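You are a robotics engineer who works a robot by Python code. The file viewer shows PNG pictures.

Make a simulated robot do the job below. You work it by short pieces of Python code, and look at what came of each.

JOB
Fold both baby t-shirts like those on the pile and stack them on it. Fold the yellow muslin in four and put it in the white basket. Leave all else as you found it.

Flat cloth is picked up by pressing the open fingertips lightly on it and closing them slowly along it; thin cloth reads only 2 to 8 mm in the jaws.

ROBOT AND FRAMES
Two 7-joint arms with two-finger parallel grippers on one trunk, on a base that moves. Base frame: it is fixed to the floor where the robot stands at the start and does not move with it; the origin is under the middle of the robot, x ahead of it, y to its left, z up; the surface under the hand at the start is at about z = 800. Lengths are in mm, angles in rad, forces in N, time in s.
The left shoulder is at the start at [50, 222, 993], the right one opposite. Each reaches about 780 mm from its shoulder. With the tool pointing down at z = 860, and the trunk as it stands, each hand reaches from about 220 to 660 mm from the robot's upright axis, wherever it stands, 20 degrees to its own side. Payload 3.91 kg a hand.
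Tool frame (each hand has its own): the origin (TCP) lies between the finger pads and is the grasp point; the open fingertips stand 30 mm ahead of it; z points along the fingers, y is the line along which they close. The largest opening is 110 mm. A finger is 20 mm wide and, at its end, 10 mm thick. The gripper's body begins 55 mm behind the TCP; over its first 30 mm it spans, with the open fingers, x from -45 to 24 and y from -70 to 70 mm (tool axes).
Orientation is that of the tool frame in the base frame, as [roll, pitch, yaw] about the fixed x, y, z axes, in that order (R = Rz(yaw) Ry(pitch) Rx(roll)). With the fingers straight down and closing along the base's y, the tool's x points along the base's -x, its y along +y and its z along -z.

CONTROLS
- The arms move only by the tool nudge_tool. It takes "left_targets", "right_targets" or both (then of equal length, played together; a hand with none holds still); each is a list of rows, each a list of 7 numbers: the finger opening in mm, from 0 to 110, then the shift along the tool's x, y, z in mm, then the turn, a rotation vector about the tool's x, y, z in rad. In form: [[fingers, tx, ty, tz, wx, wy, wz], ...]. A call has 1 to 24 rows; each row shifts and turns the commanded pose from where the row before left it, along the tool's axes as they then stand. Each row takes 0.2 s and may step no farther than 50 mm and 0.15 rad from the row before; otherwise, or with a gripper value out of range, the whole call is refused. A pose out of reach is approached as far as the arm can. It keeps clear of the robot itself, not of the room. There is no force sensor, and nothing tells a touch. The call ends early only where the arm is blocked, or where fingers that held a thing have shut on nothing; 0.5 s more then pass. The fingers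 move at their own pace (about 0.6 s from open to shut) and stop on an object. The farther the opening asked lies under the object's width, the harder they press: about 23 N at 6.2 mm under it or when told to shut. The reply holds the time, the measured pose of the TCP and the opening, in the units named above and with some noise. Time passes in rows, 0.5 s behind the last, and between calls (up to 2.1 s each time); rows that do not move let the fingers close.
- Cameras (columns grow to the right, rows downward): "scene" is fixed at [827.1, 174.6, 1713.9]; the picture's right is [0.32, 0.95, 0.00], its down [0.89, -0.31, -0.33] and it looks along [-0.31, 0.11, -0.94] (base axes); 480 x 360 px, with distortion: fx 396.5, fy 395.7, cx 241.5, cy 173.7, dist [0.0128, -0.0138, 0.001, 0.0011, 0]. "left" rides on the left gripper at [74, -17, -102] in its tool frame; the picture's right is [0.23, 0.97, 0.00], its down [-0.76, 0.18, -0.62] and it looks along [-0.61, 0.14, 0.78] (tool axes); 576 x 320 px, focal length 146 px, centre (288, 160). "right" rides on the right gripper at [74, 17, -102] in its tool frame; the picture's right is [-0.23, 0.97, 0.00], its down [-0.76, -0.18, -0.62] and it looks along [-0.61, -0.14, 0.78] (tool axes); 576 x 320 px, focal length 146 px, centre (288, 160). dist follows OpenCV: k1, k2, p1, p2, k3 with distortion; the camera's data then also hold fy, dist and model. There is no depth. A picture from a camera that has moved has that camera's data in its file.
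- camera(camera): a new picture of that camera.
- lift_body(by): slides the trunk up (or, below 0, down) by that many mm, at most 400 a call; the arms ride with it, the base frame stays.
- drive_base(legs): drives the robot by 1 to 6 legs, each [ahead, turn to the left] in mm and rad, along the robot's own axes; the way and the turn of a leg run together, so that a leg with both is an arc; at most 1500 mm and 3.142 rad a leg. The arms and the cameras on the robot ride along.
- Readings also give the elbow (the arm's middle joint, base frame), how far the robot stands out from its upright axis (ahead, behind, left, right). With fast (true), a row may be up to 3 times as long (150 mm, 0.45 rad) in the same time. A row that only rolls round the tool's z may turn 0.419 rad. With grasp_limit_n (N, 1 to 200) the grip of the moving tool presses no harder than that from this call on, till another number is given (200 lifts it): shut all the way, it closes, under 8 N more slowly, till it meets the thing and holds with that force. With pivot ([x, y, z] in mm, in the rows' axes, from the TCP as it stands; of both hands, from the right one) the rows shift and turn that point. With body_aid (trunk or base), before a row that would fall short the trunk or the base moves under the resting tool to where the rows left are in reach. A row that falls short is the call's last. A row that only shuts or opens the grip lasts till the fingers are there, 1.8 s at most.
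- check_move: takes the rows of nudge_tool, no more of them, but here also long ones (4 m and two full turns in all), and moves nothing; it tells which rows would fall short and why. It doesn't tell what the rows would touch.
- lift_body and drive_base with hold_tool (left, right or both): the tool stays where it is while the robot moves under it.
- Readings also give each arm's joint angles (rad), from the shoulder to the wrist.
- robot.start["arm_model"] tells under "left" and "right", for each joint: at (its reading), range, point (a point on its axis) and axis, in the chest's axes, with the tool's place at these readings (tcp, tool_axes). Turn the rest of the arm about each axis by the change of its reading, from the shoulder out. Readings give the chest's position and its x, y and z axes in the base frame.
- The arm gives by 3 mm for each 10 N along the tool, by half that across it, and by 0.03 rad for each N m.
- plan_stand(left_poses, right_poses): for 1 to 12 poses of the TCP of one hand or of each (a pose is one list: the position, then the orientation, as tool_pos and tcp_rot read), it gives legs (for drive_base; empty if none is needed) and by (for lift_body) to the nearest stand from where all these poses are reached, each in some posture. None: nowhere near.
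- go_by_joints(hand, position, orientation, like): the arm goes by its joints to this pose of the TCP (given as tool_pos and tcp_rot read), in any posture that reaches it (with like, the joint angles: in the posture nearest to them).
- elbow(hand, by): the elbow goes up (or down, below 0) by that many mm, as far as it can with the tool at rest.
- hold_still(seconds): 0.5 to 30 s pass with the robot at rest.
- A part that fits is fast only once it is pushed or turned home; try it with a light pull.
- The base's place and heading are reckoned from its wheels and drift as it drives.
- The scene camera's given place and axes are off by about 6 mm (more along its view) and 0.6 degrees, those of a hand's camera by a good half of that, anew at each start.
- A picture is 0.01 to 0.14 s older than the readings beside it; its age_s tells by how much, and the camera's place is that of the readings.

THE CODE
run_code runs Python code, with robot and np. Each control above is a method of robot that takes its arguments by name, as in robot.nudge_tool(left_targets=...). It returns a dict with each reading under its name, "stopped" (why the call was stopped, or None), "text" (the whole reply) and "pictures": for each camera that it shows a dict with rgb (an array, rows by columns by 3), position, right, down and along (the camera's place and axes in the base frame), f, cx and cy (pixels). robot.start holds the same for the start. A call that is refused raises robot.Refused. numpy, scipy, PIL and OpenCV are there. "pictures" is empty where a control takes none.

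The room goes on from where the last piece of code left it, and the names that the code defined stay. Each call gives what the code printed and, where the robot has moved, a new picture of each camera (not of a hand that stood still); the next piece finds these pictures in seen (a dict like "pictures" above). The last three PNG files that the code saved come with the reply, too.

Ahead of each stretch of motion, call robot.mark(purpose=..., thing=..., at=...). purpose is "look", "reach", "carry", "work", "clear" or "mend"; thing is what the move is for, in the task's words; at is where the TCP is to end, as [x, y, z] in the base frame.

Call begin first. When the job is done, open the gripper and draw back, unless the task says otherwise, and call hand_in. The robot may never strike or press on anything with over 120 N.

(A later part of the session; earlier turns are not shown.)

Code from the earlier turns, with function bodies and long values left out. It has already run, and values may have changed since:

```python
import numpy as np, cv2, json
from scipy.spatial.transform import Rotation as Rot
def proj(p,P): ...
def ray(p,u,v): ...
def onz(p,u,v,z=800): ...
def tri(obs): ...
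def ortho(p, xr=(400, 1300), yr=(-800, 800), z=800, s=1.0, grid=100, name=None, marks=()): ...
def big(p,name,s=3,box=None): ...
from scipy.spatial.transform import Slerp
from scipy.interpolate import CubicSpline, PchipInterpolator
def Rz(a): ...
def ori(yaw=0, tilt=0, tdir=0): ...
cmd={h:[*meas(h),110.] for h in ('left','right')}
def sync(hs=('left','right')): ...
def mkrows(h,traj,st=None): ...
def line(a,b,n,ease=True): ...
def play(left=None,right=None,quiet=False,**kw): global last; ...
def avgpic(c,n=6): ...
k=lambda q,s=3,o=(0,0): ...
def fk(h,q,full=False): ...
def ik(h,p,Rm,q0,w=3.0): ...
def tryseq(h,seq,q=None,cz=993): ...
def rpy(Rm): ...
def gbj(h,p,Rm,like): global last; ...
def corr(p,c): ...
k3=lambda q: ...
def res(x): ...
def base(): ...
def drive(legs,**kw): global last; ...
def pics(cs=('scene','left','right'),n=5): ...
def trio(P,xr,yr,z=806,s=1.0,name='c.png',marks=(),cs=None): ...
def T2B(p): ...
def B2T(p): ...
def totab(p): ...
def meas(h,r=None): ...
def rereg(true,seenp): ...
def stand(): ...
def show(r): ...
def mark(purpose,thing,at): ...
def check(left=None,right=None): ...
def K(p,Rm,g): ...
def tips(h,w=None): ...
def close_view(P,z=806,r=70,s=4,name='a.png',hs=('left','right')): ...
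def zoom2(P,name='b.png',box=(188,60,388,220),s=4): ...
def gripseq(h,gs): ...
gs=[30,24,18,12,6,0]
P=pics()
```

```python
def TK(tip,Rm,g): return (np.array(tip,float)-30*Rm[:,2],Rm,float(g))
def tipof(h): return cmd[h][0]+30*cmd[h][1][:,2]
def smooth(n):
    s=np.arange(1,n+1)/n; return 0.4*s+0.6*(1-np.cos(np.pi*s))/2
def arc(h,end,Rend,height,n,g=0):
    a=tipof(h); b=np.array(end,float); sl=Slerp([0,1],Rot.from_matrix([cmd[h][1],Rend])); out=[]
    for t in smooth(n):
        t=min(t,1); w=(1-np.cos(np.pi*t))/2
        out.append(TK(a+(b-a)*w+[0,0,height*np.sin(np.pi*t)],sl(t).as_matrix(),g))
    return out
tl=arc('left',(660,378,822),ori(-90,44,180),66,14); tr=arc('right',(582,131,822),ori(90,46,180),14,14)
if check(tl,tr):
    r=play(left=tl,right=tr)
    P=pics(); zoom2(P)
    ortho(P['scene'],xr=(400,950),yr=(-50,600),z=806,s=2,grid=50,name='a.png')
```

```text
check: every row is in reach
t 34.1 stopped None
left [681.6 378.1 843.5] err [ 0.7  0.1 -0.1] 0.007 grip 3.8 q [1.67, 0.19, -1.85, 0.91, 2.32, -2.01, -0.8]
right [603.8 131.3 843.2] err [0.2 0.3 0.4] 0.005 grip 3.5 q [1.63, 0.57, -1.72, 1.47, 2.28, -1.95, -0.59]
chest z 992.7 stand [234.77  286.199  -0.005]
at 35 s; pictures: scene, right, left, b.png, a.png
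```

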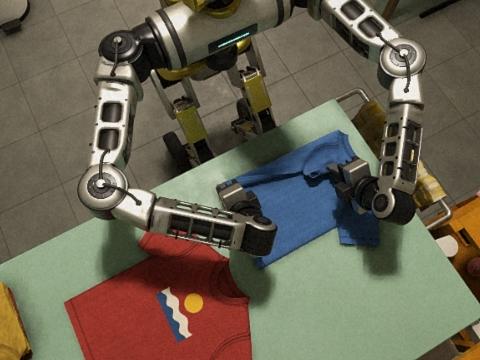

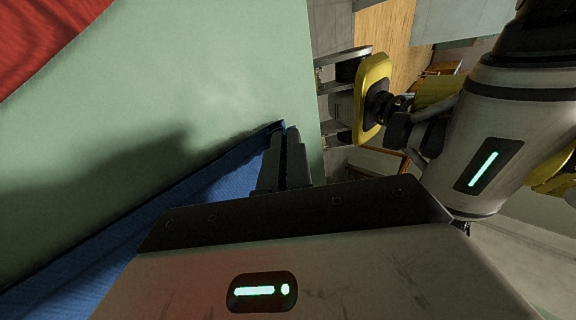

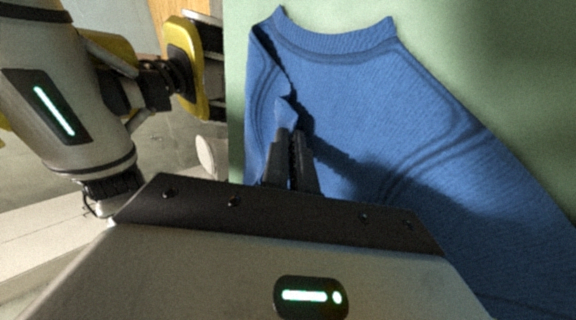

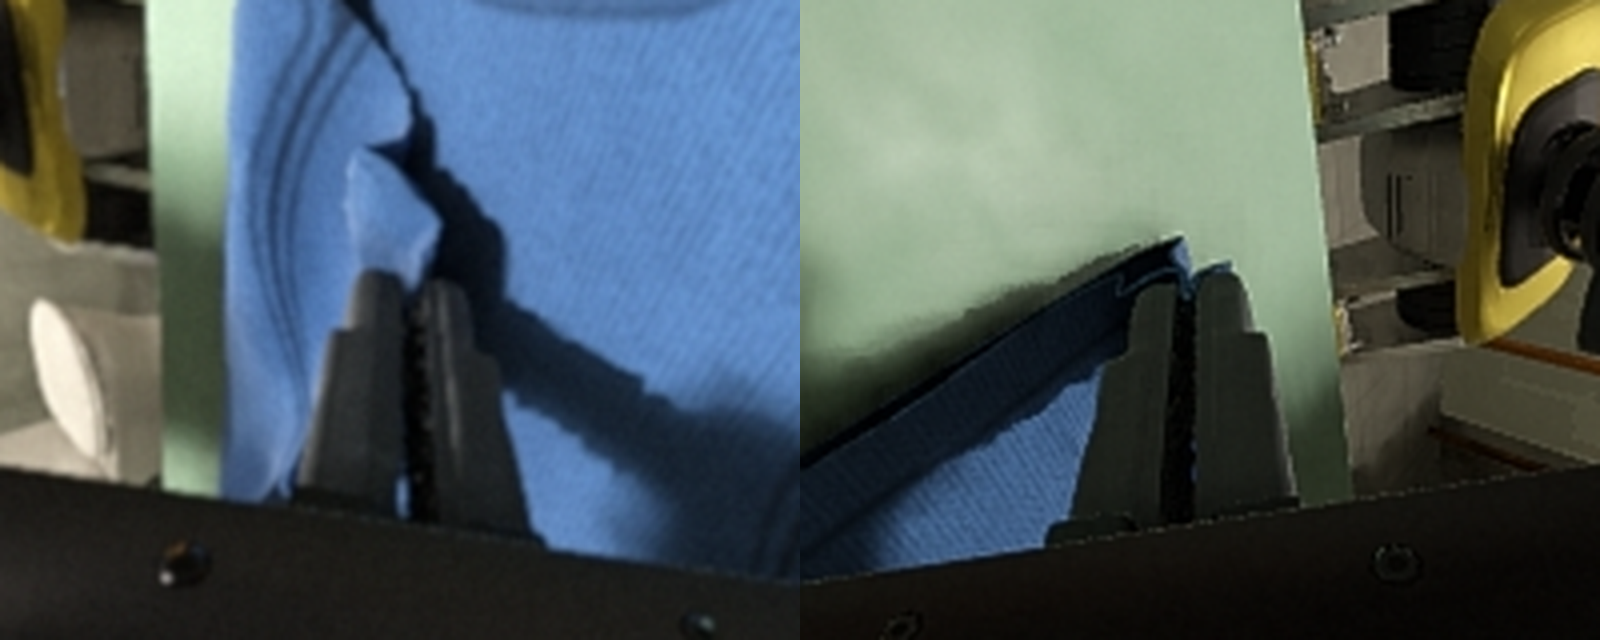

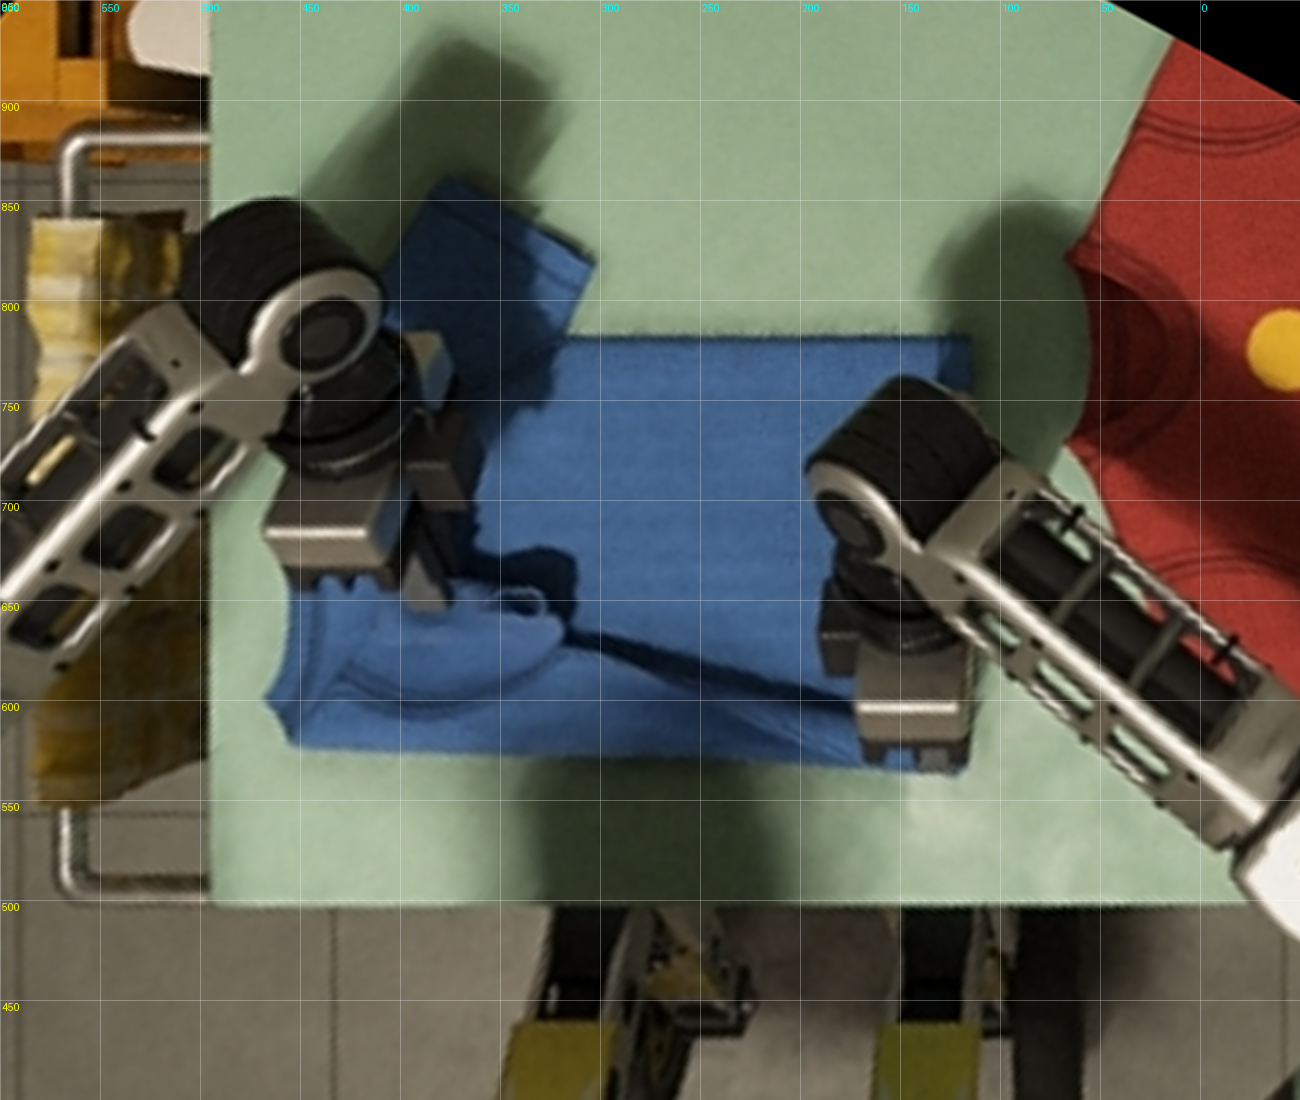

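```python
def chain(h,keys,ease=False):
    out=[]; a=cmd[h]
    for k,n in keys: out+=line(a,k,n,ease); a=k
    return out
mark('clear','blue t-shirt, near side',(740,375,890))
tl=chain('left',[(TK((655,378,821),ori(-90,44,180),0),2),(TK((656,378,825),ori(-90,44,180),20),1),(TK((657,378,826),ori(-90,43,180),22),2),(TK((695,378,828),ori(-90,34,180),22),4),(TK((740,376,858),ori(-90,16,180),30),4)])
tr=chain('right',[(TK((595,131,821),ori(90,46,180),0),2),(TK((596,131,825),ori(90,46,180),20),1),(TK((597,131,826),ori(90,46,180),22),2),(TK((640,131,826),ori(90,38,180),22),4),(TK((700,131,858),ori(90,16,180),30),4)])
if check(tl,tr):
    r=play(left=tl,right=tr)
    P=pics(); trio(P,(500,900),(50,520),z=810,s=1.7,name='b.png',cs=('left','right'))
    ortho(P['scene'],xr=(400,950),yr=(-50,600),z=808,s=2,grid=50,name='a.png')
```

```text
check: every row is in reach
t 38.0 stopped None
left [748.5 376.  887. ] err [ 0.3 -0.   0.2] 0.004 grip 31.1 q [1.84, 0.21, -1.83, 0.96, 2.09, -1.77, -0.84]
right [708.5 130.7 886.5] err [ 0.2 -0.3 -0.3] 0.005 grip 29.7 q [1.85, 0.5, -1.77, 1.32, 2.02, -1.77, -0.76]
chest z 992.8 stand [234.77  286.199  -0.005]
at 38 s; pictures: scene, right, left, b.png, a.png
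```

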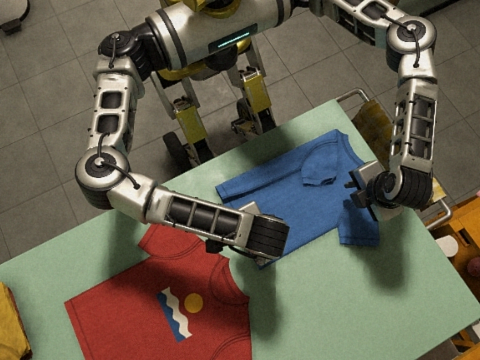

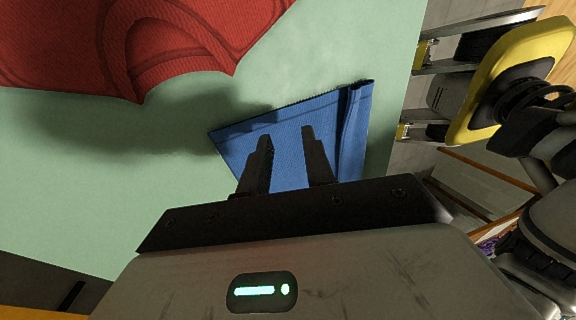

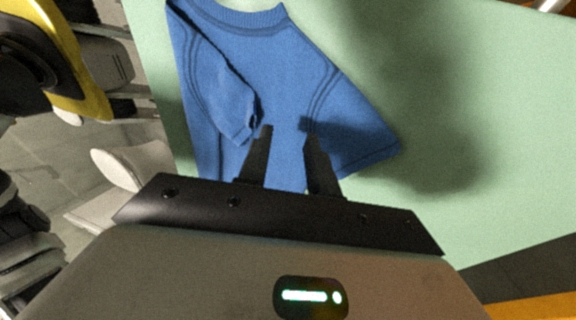

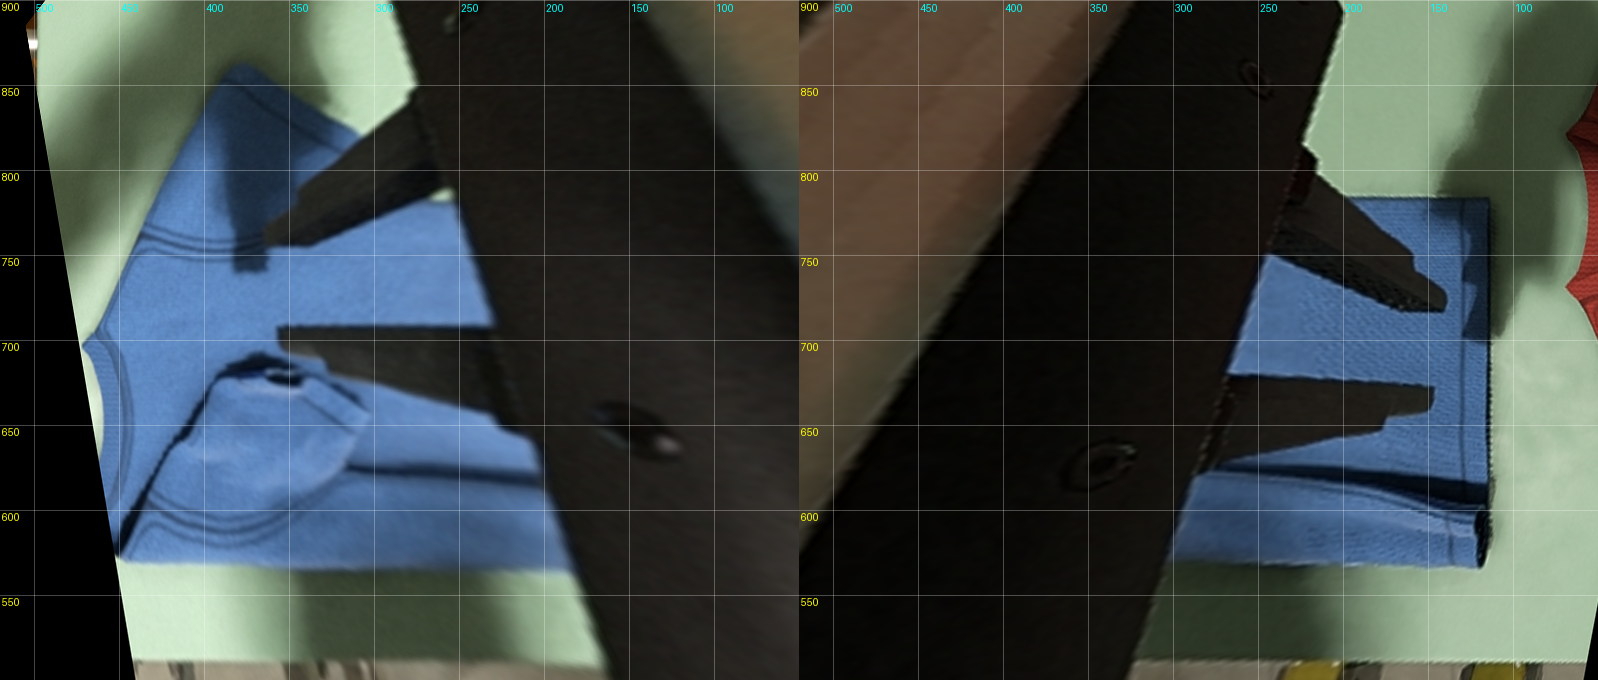

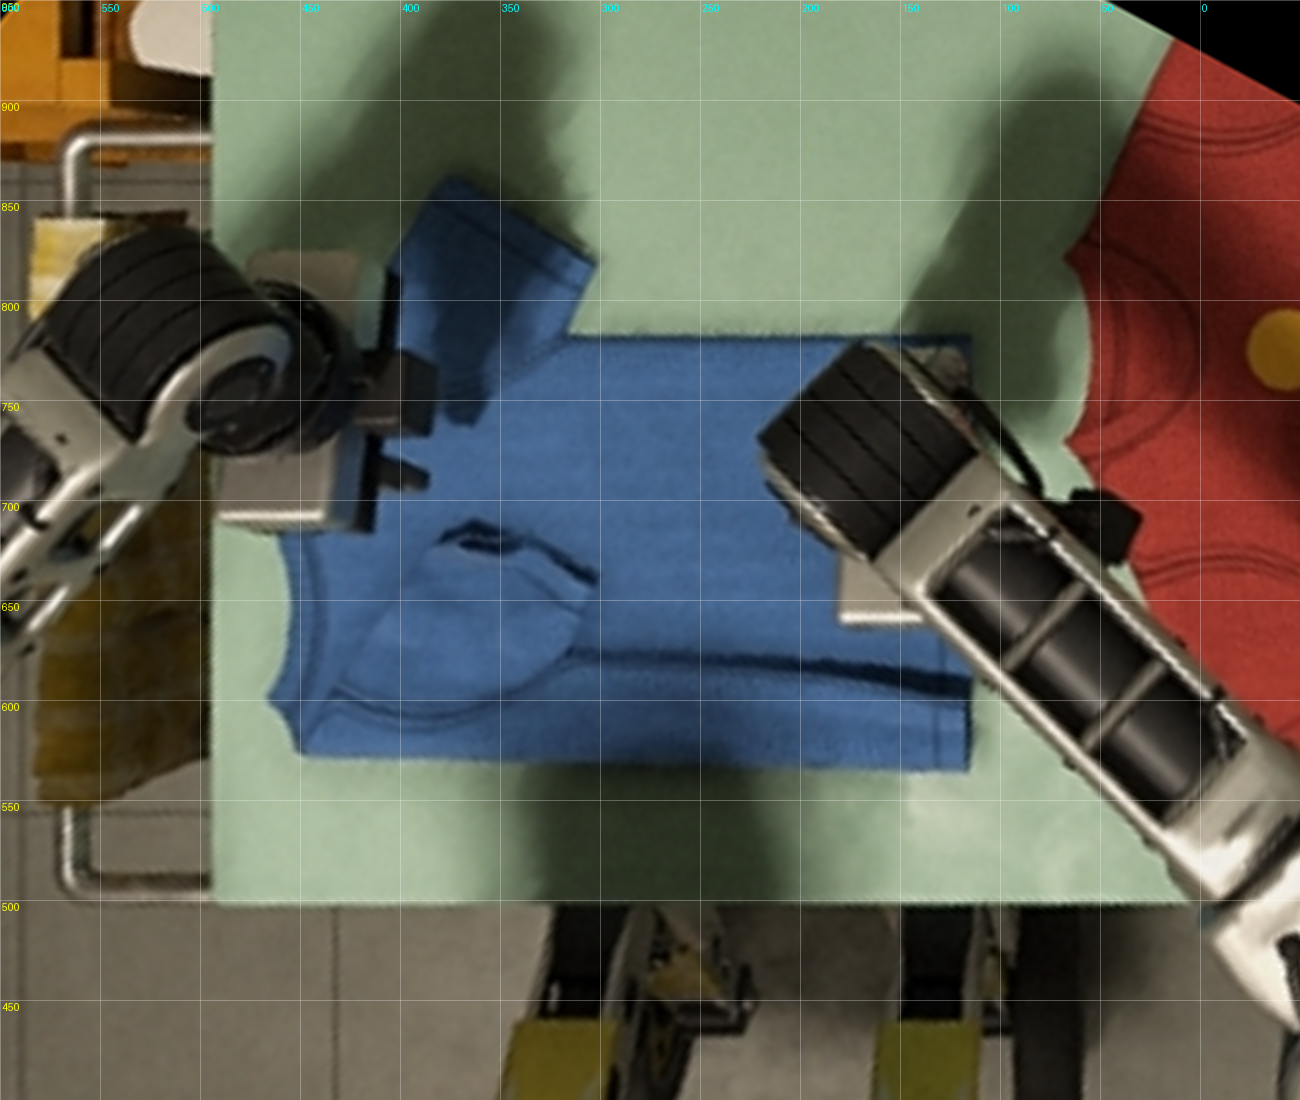

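```python
P=pics(n=8)
big(P['right'],'a.png',12,(315,65,395,145))
big(P['left'],'b.png',8,(160,0,300,170))
```

```text
at 38 s; pictures: a.png, b.png
```

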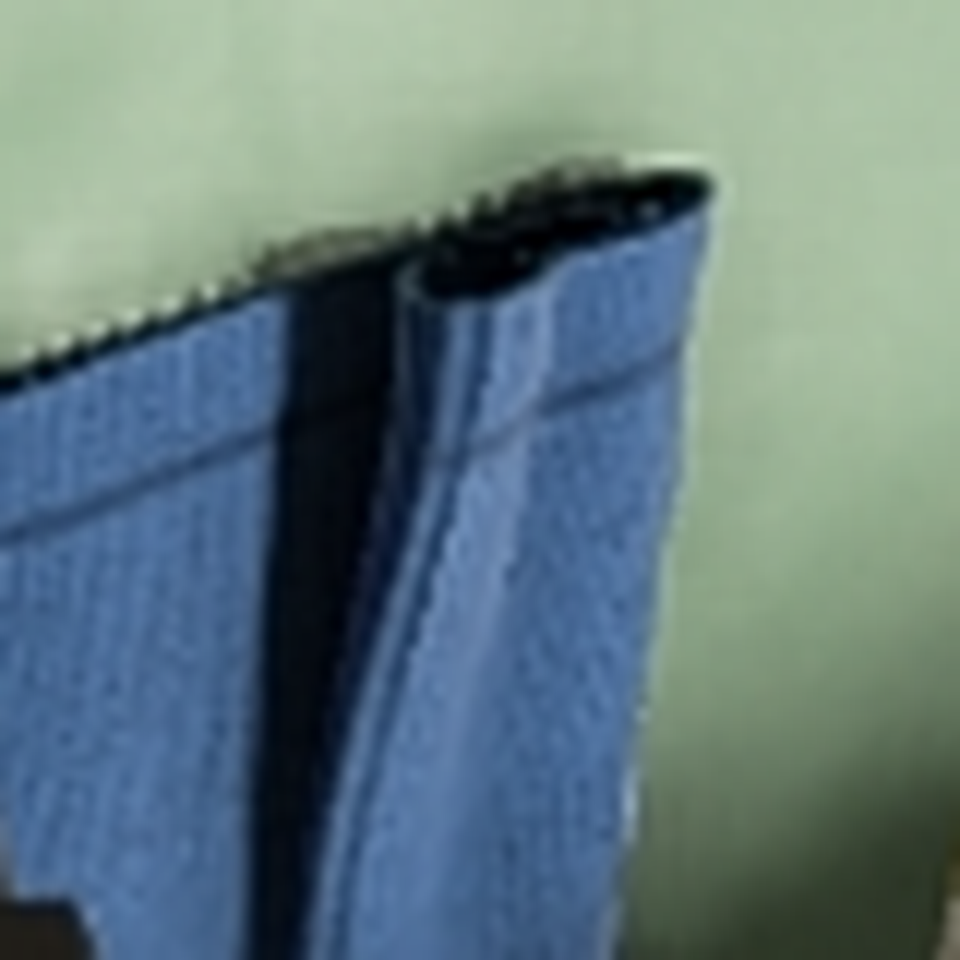

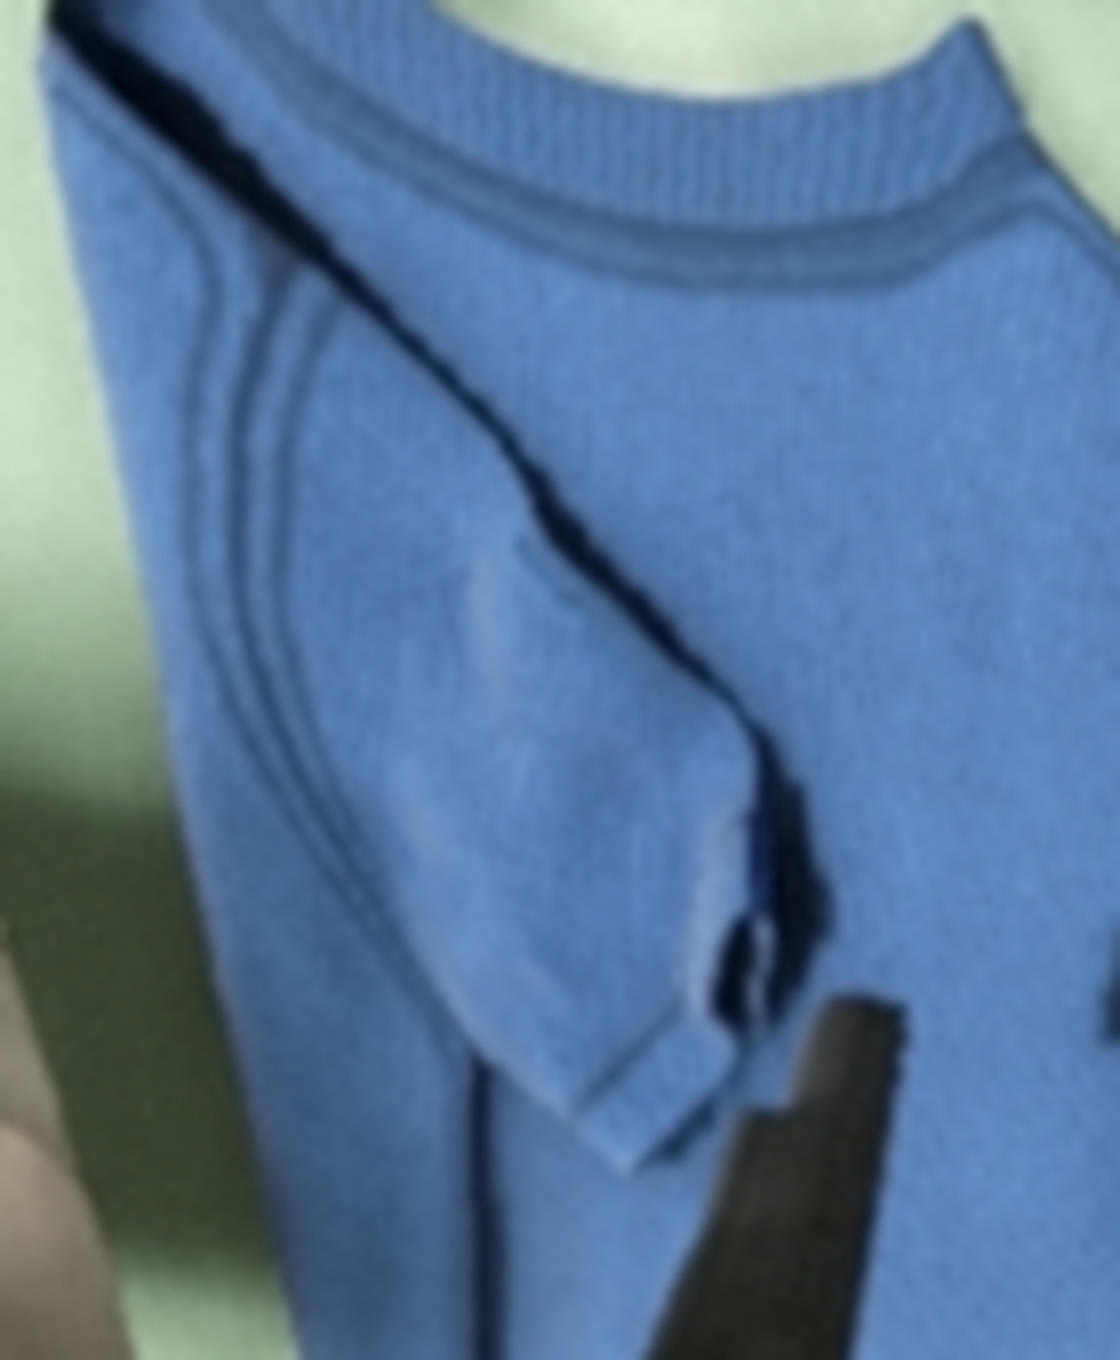

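```python
def spline(h,keys,n,times=None):
    ks=[cmd[h]]+list(keys); Pn=np.array([k[0] for k in ks],float)
    if times is None:
        d=np.linalg.norm(np.diff(Pn,axis=0),axis=1)+[250*np.linalg.norm(Rot.from_matrix(a[1].T@b[1]).as_rotvec()) for a,b in zip(ks,ks[1:])]+1e-3
        times=np.r_[0,np.cumsum(d)]/d.sum()
    f=PchipInterpolator(times,Pn); sl=Slerp(times,Rot.from_matrix([k[1] for k in ks])); g=[k[2] for k in ks]
    return [(f(t),sl(t).as_matrix(),float(np.interp(t,times,g))) for t in np.clip(smooth(n),0,times[-1])]
mark('reach','blue t-shirt, far sleeve and hem corner',(840,374,831))
tl=spline('left',[K((834,374,855),ori(-90),32),K((840,374,840),ori(-90),32)],7,[0,.75,1])
tr=spline('right',[K((760,130,855),ori(90),32),K((763,130,840),ori(90),32)],7,[0,.75,1])
if check(tl,tr):
    r=play(left=tl,right=tr)
    P=pics(('left','right')); close_view(P)
```

```text
check: every row is in reach
t 39.8 stopped None
left [840.7 374.  840. ] err [ 0.7 -0.  -0. ] 0.001 grip 31.1 q [1.73, 0.03, -1.91, 0.58, 1.94, -1.53, -1.06]
right [763.4 129.5 839.6] err [ 0.4 -0.5 -0.4] 0.002 grip 32.5 q [1.79, 0.5, -1.81, 1.33, 1.79, -1.49, -0.78]
chest z 992.1 stand [234.77  286.199  -0.005]
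at 40 s; pictures: scene, right, left, a.png
```

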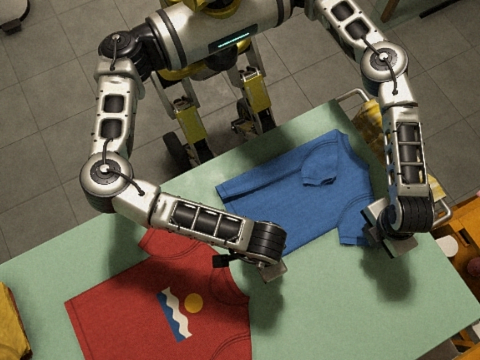

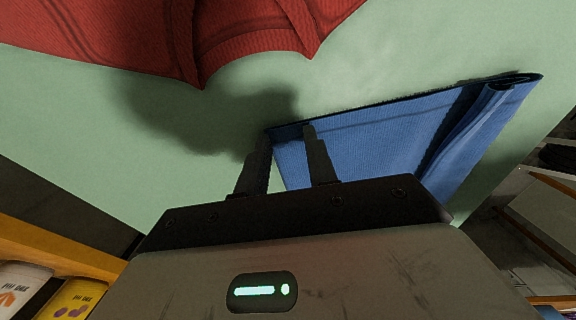

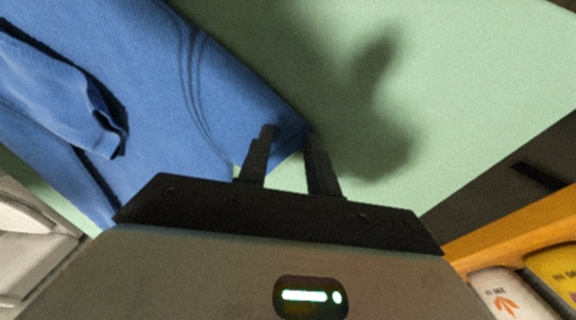

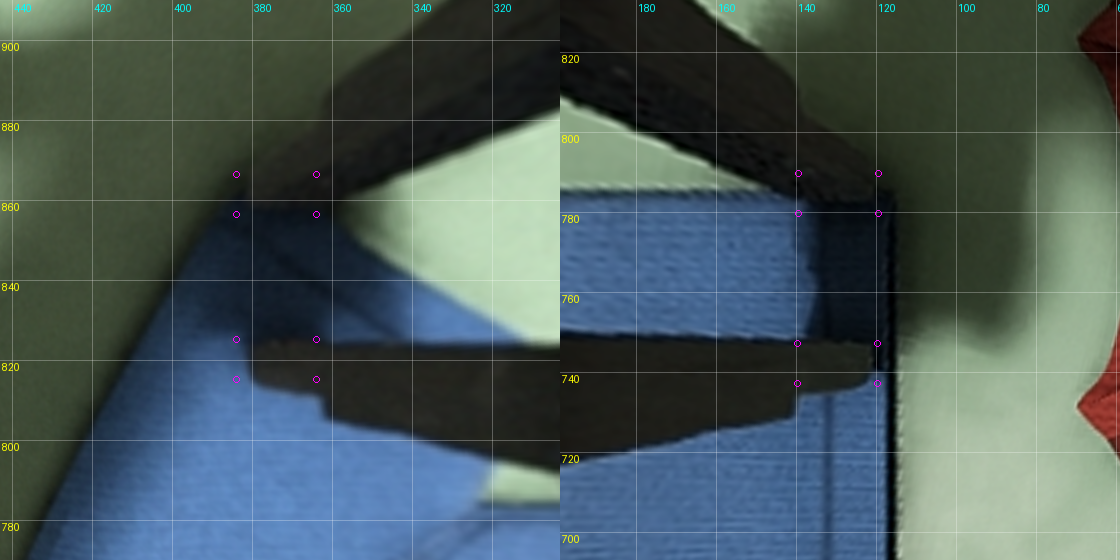

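```python
def pinch(targets,gs,n=3):
    tj={}
    for h,k in targets.items():
        tj[h]=line(cmd[h],k,n)+[(k[0],k[1],g) for g in gs]
    return play(**tj)
r=pinch({'left':K((841,376,830.8),ori(-90),32),'right':K((765,129.5,830.8),ori(90),32)},[32,24,16,8,0])
P=pics(); zoom2(P)
ortho(P['scene'],xr=(400,950),yr=(-50,600),z=808,s=2,grid=50,name='a.png')
```

```text
t 42.7 stopped None
left [840.4 375.8 832.4] err [-0.6 -0.2  1.6] 0.004 grip 3.8 q [1.72, 0.04, -1.9, 0.59, 1.92, -1.52, -1.05]
right [764.9 129.7 832.6] err [-0.1  0.2  1.8] 0.002 grip 4.2 q [1.78, 0.5, -1.81, 1.32, 1.78, -1.48, -0.78]
chest z 992.1 stand [234.77  286.199  -0.005]
at 43 s; pictures: scene, right, left, b.png, a.png
```

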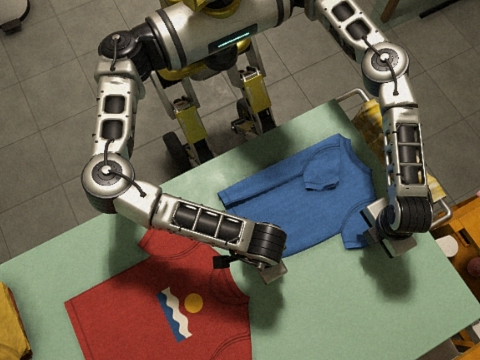

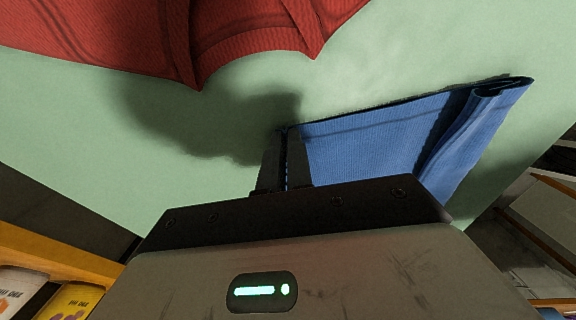

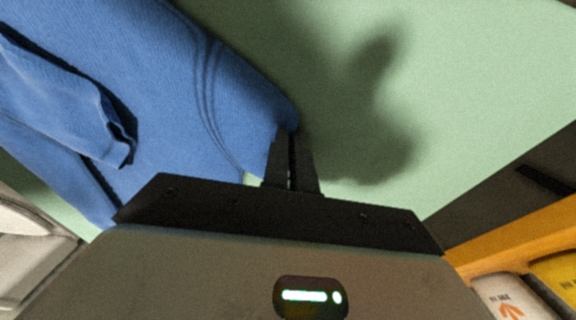

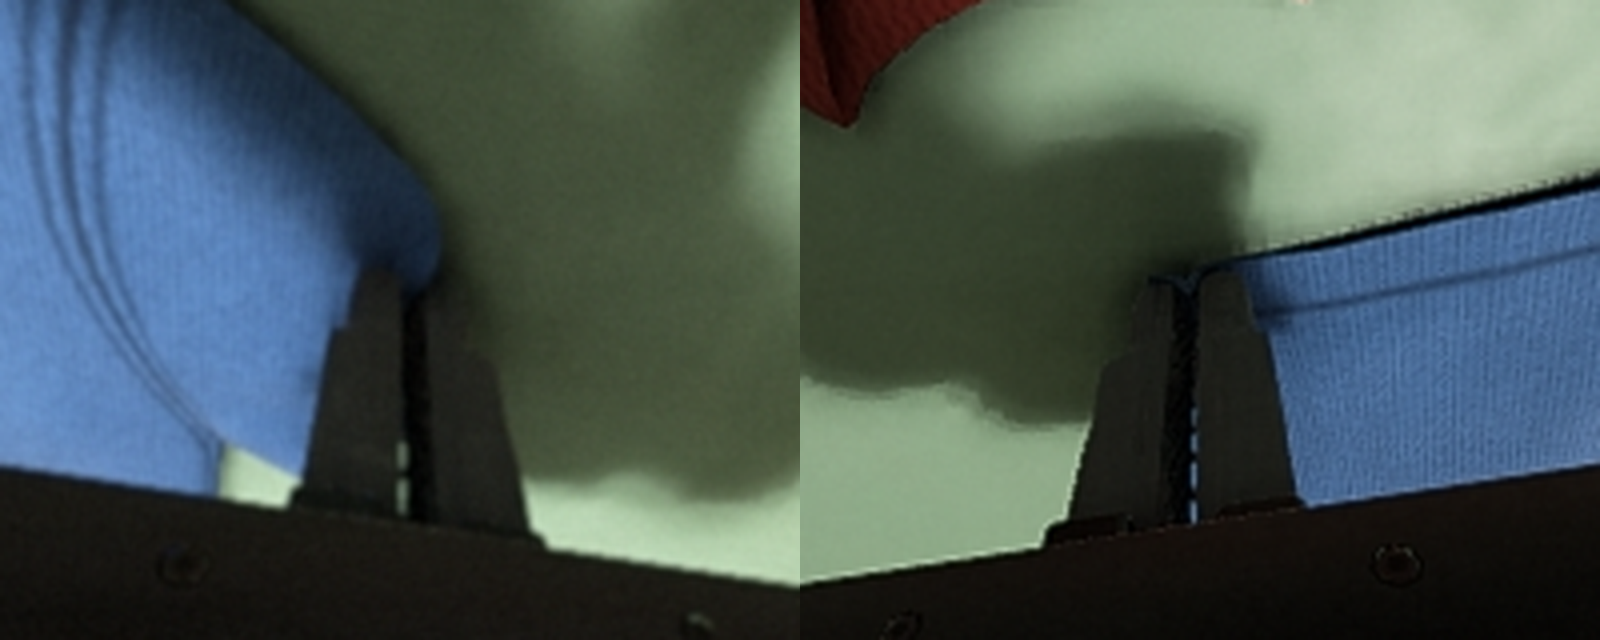

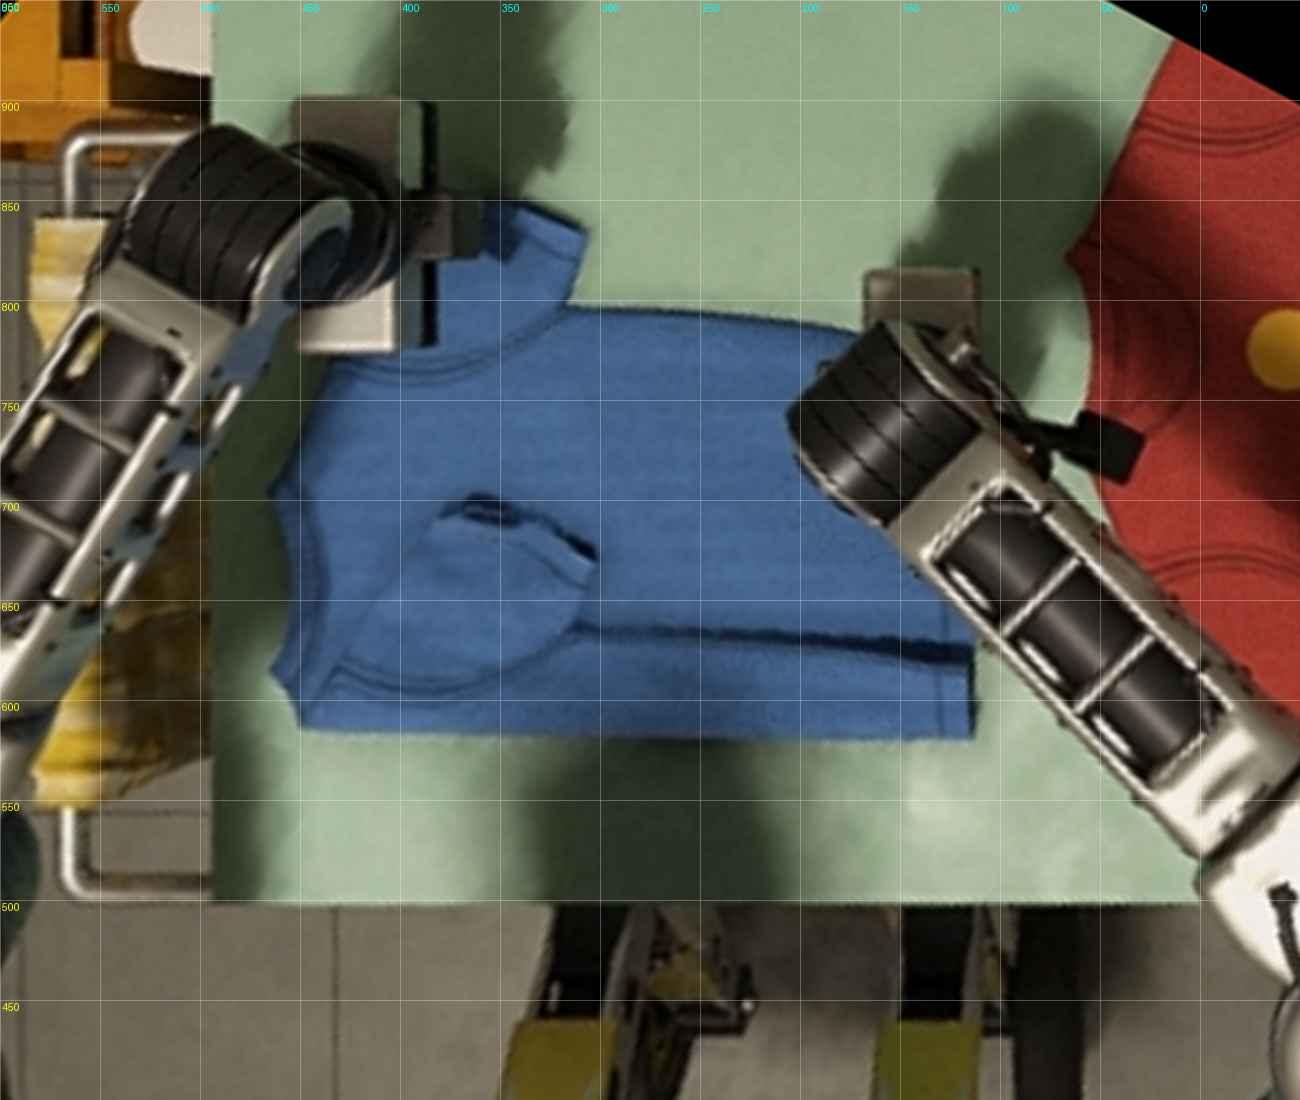

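```python
mark('work','blue t-shirt: fold the far side in',(620,376,850))
tl=arc('left',(640,376,829),ori(-90,42,0),76,14); tr=arc('right',(693,130,822),ori(90,44,0),22,14)
if check(tl,tr):
    r=play(left=tl,right=tr)
    P=pics(); zoom2(P)
    ortho(P['scene'],xr=(400,950),yr=(-50,600),z=808,s=2,grid=50,name='a.png')
```

```text
check: every row is in reach
t 46.0 stopped None
left [620.1 375.7 851.7] err [ 0.2 -0.3  0.4] 0.005 grip 3.5 q [2.15, 0.46, -2.09, 2.4, 1.03, -1.3, 0.49]
right [672.2 130.1 843.3] err [ 0.1  0.1 -0.3] 0.006 grip 3.8 q [1.88, 0.85, -1.95, 2.34, 0.83, -1.31, 0.08]
chest z 992.6 stand [234.77  286.199  -0.005]
at 46 s; pictures: scene, right, left, b.png, a.png
```

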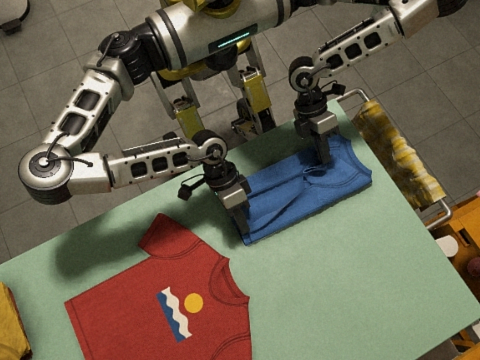

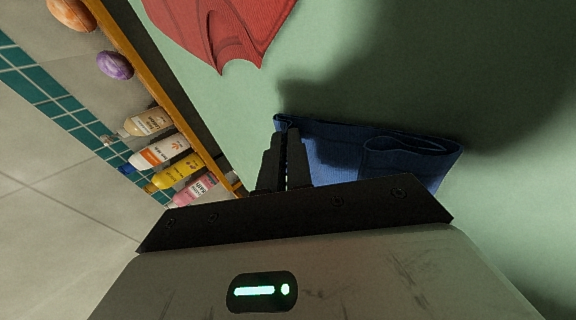

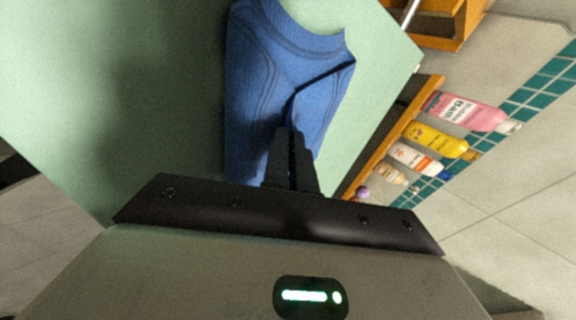

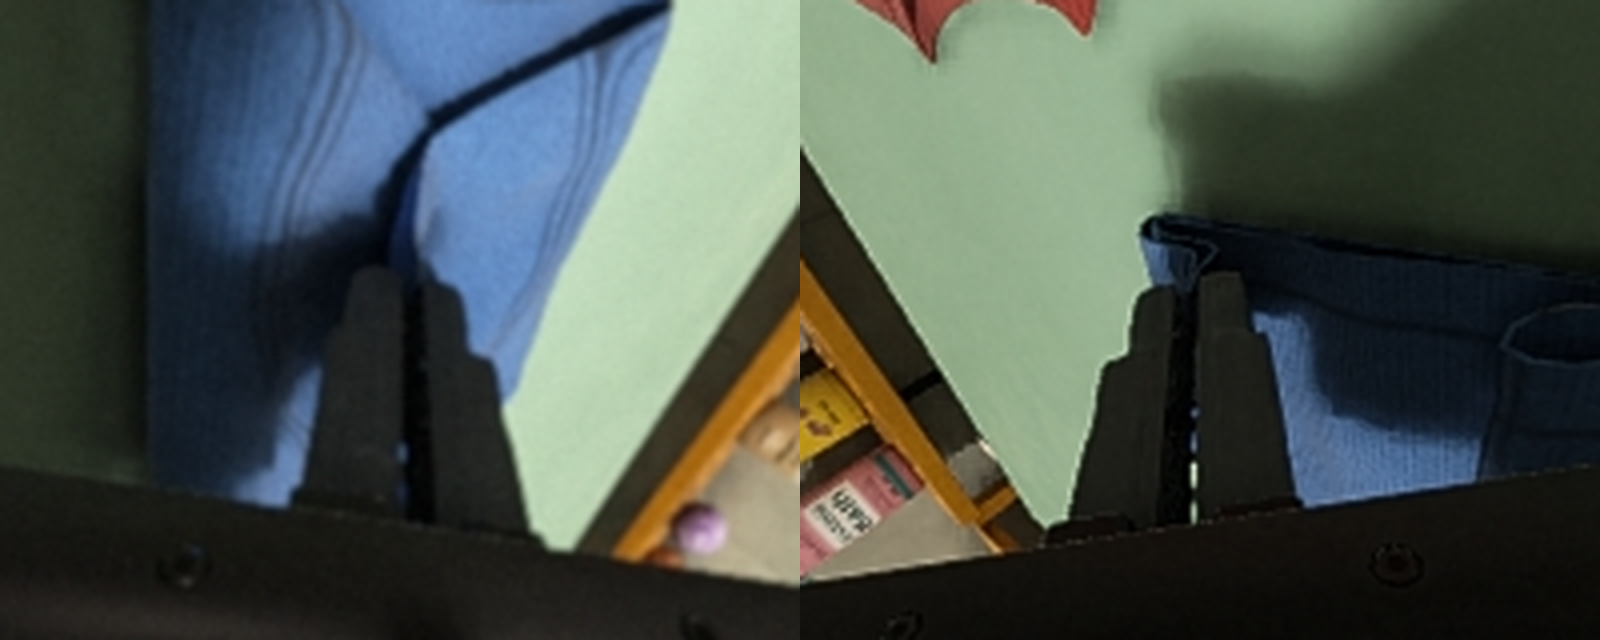

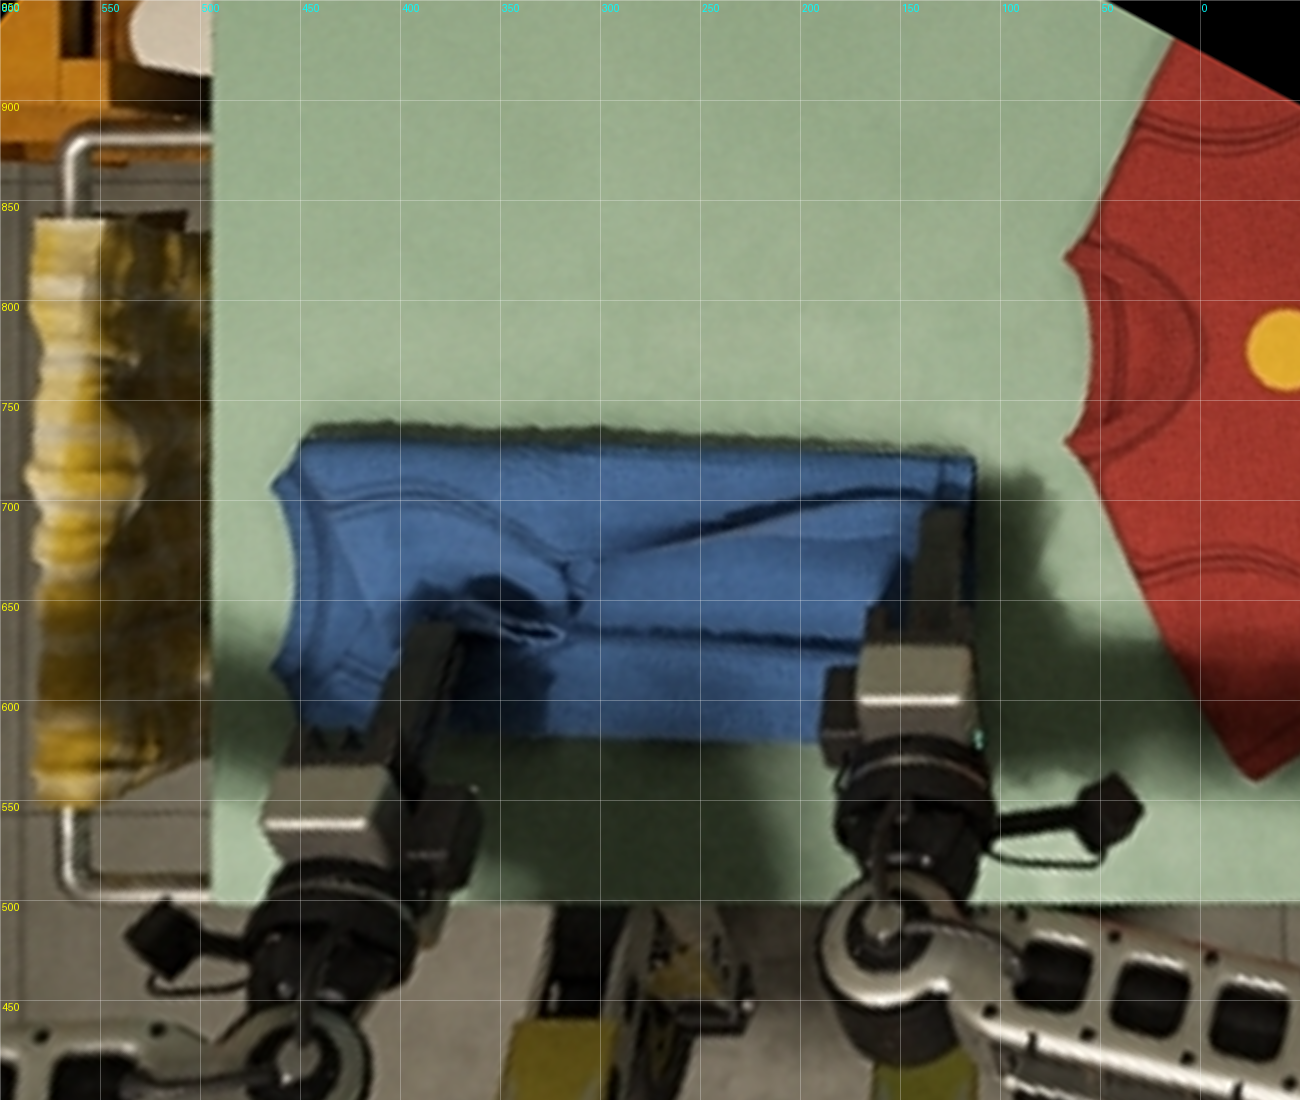

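```python
mark('clear','blue t-shirt, far side',(585,360,900))
tl=chain('left',[(TK((643,376,828),ori(-90,42,0),0),1),(TK((643,376,832),ori(-90,42,0),20),1),(TK((642,376,833),ori(-90,41,0),24),2),(TK((595,376,832),ori(-90,30,0),24),5),(TK((585,360,875),ori(-100,15,0),32),4)])
tr=chain('right',[(TK((697,130,820),ori(90,44,0),0),1),(TK((696,130,823),ori(90,44,0),20),1),(TK((695,130,823),ori(90,44,0),24),2),(TK((648,130,824),ori(90,36,0),24),5),(TK((610,130,865),ori(70,22,0),32),4)])
if check(tl,tr):
    r=play(left=tl,right=tr)
    P=pics(); trio(P,(500,800),(50,520),z=812,s=1.7,name='b.png',cs=('left','right'))
    ortho(P['scene'],xr=(450,850),yr=(0,550),z=810,s=2.5,grid=50,name='a.png')
```

```text
check: every row is in reach
t 49.2 stopped None
left [577.2 359.4 904.7] err [-0.  -0.6  0.7] 0.001 grip 32.2 q [2.24, 0.51, -1.86, 2.2, 1.82, -1.31, -0.14]
right [598.4 130.6 892.9] err [-0.3  0.6  0.1] 0.005 grip 31.8 q [2.05, 0.88, -1.76, 2.35, 1.54, -1.44, 0.24]
chest z 992.2 stand [234.77  286.199  -0.005]
at 49 s; pictures: scene, right, left, b.png, a.png
```

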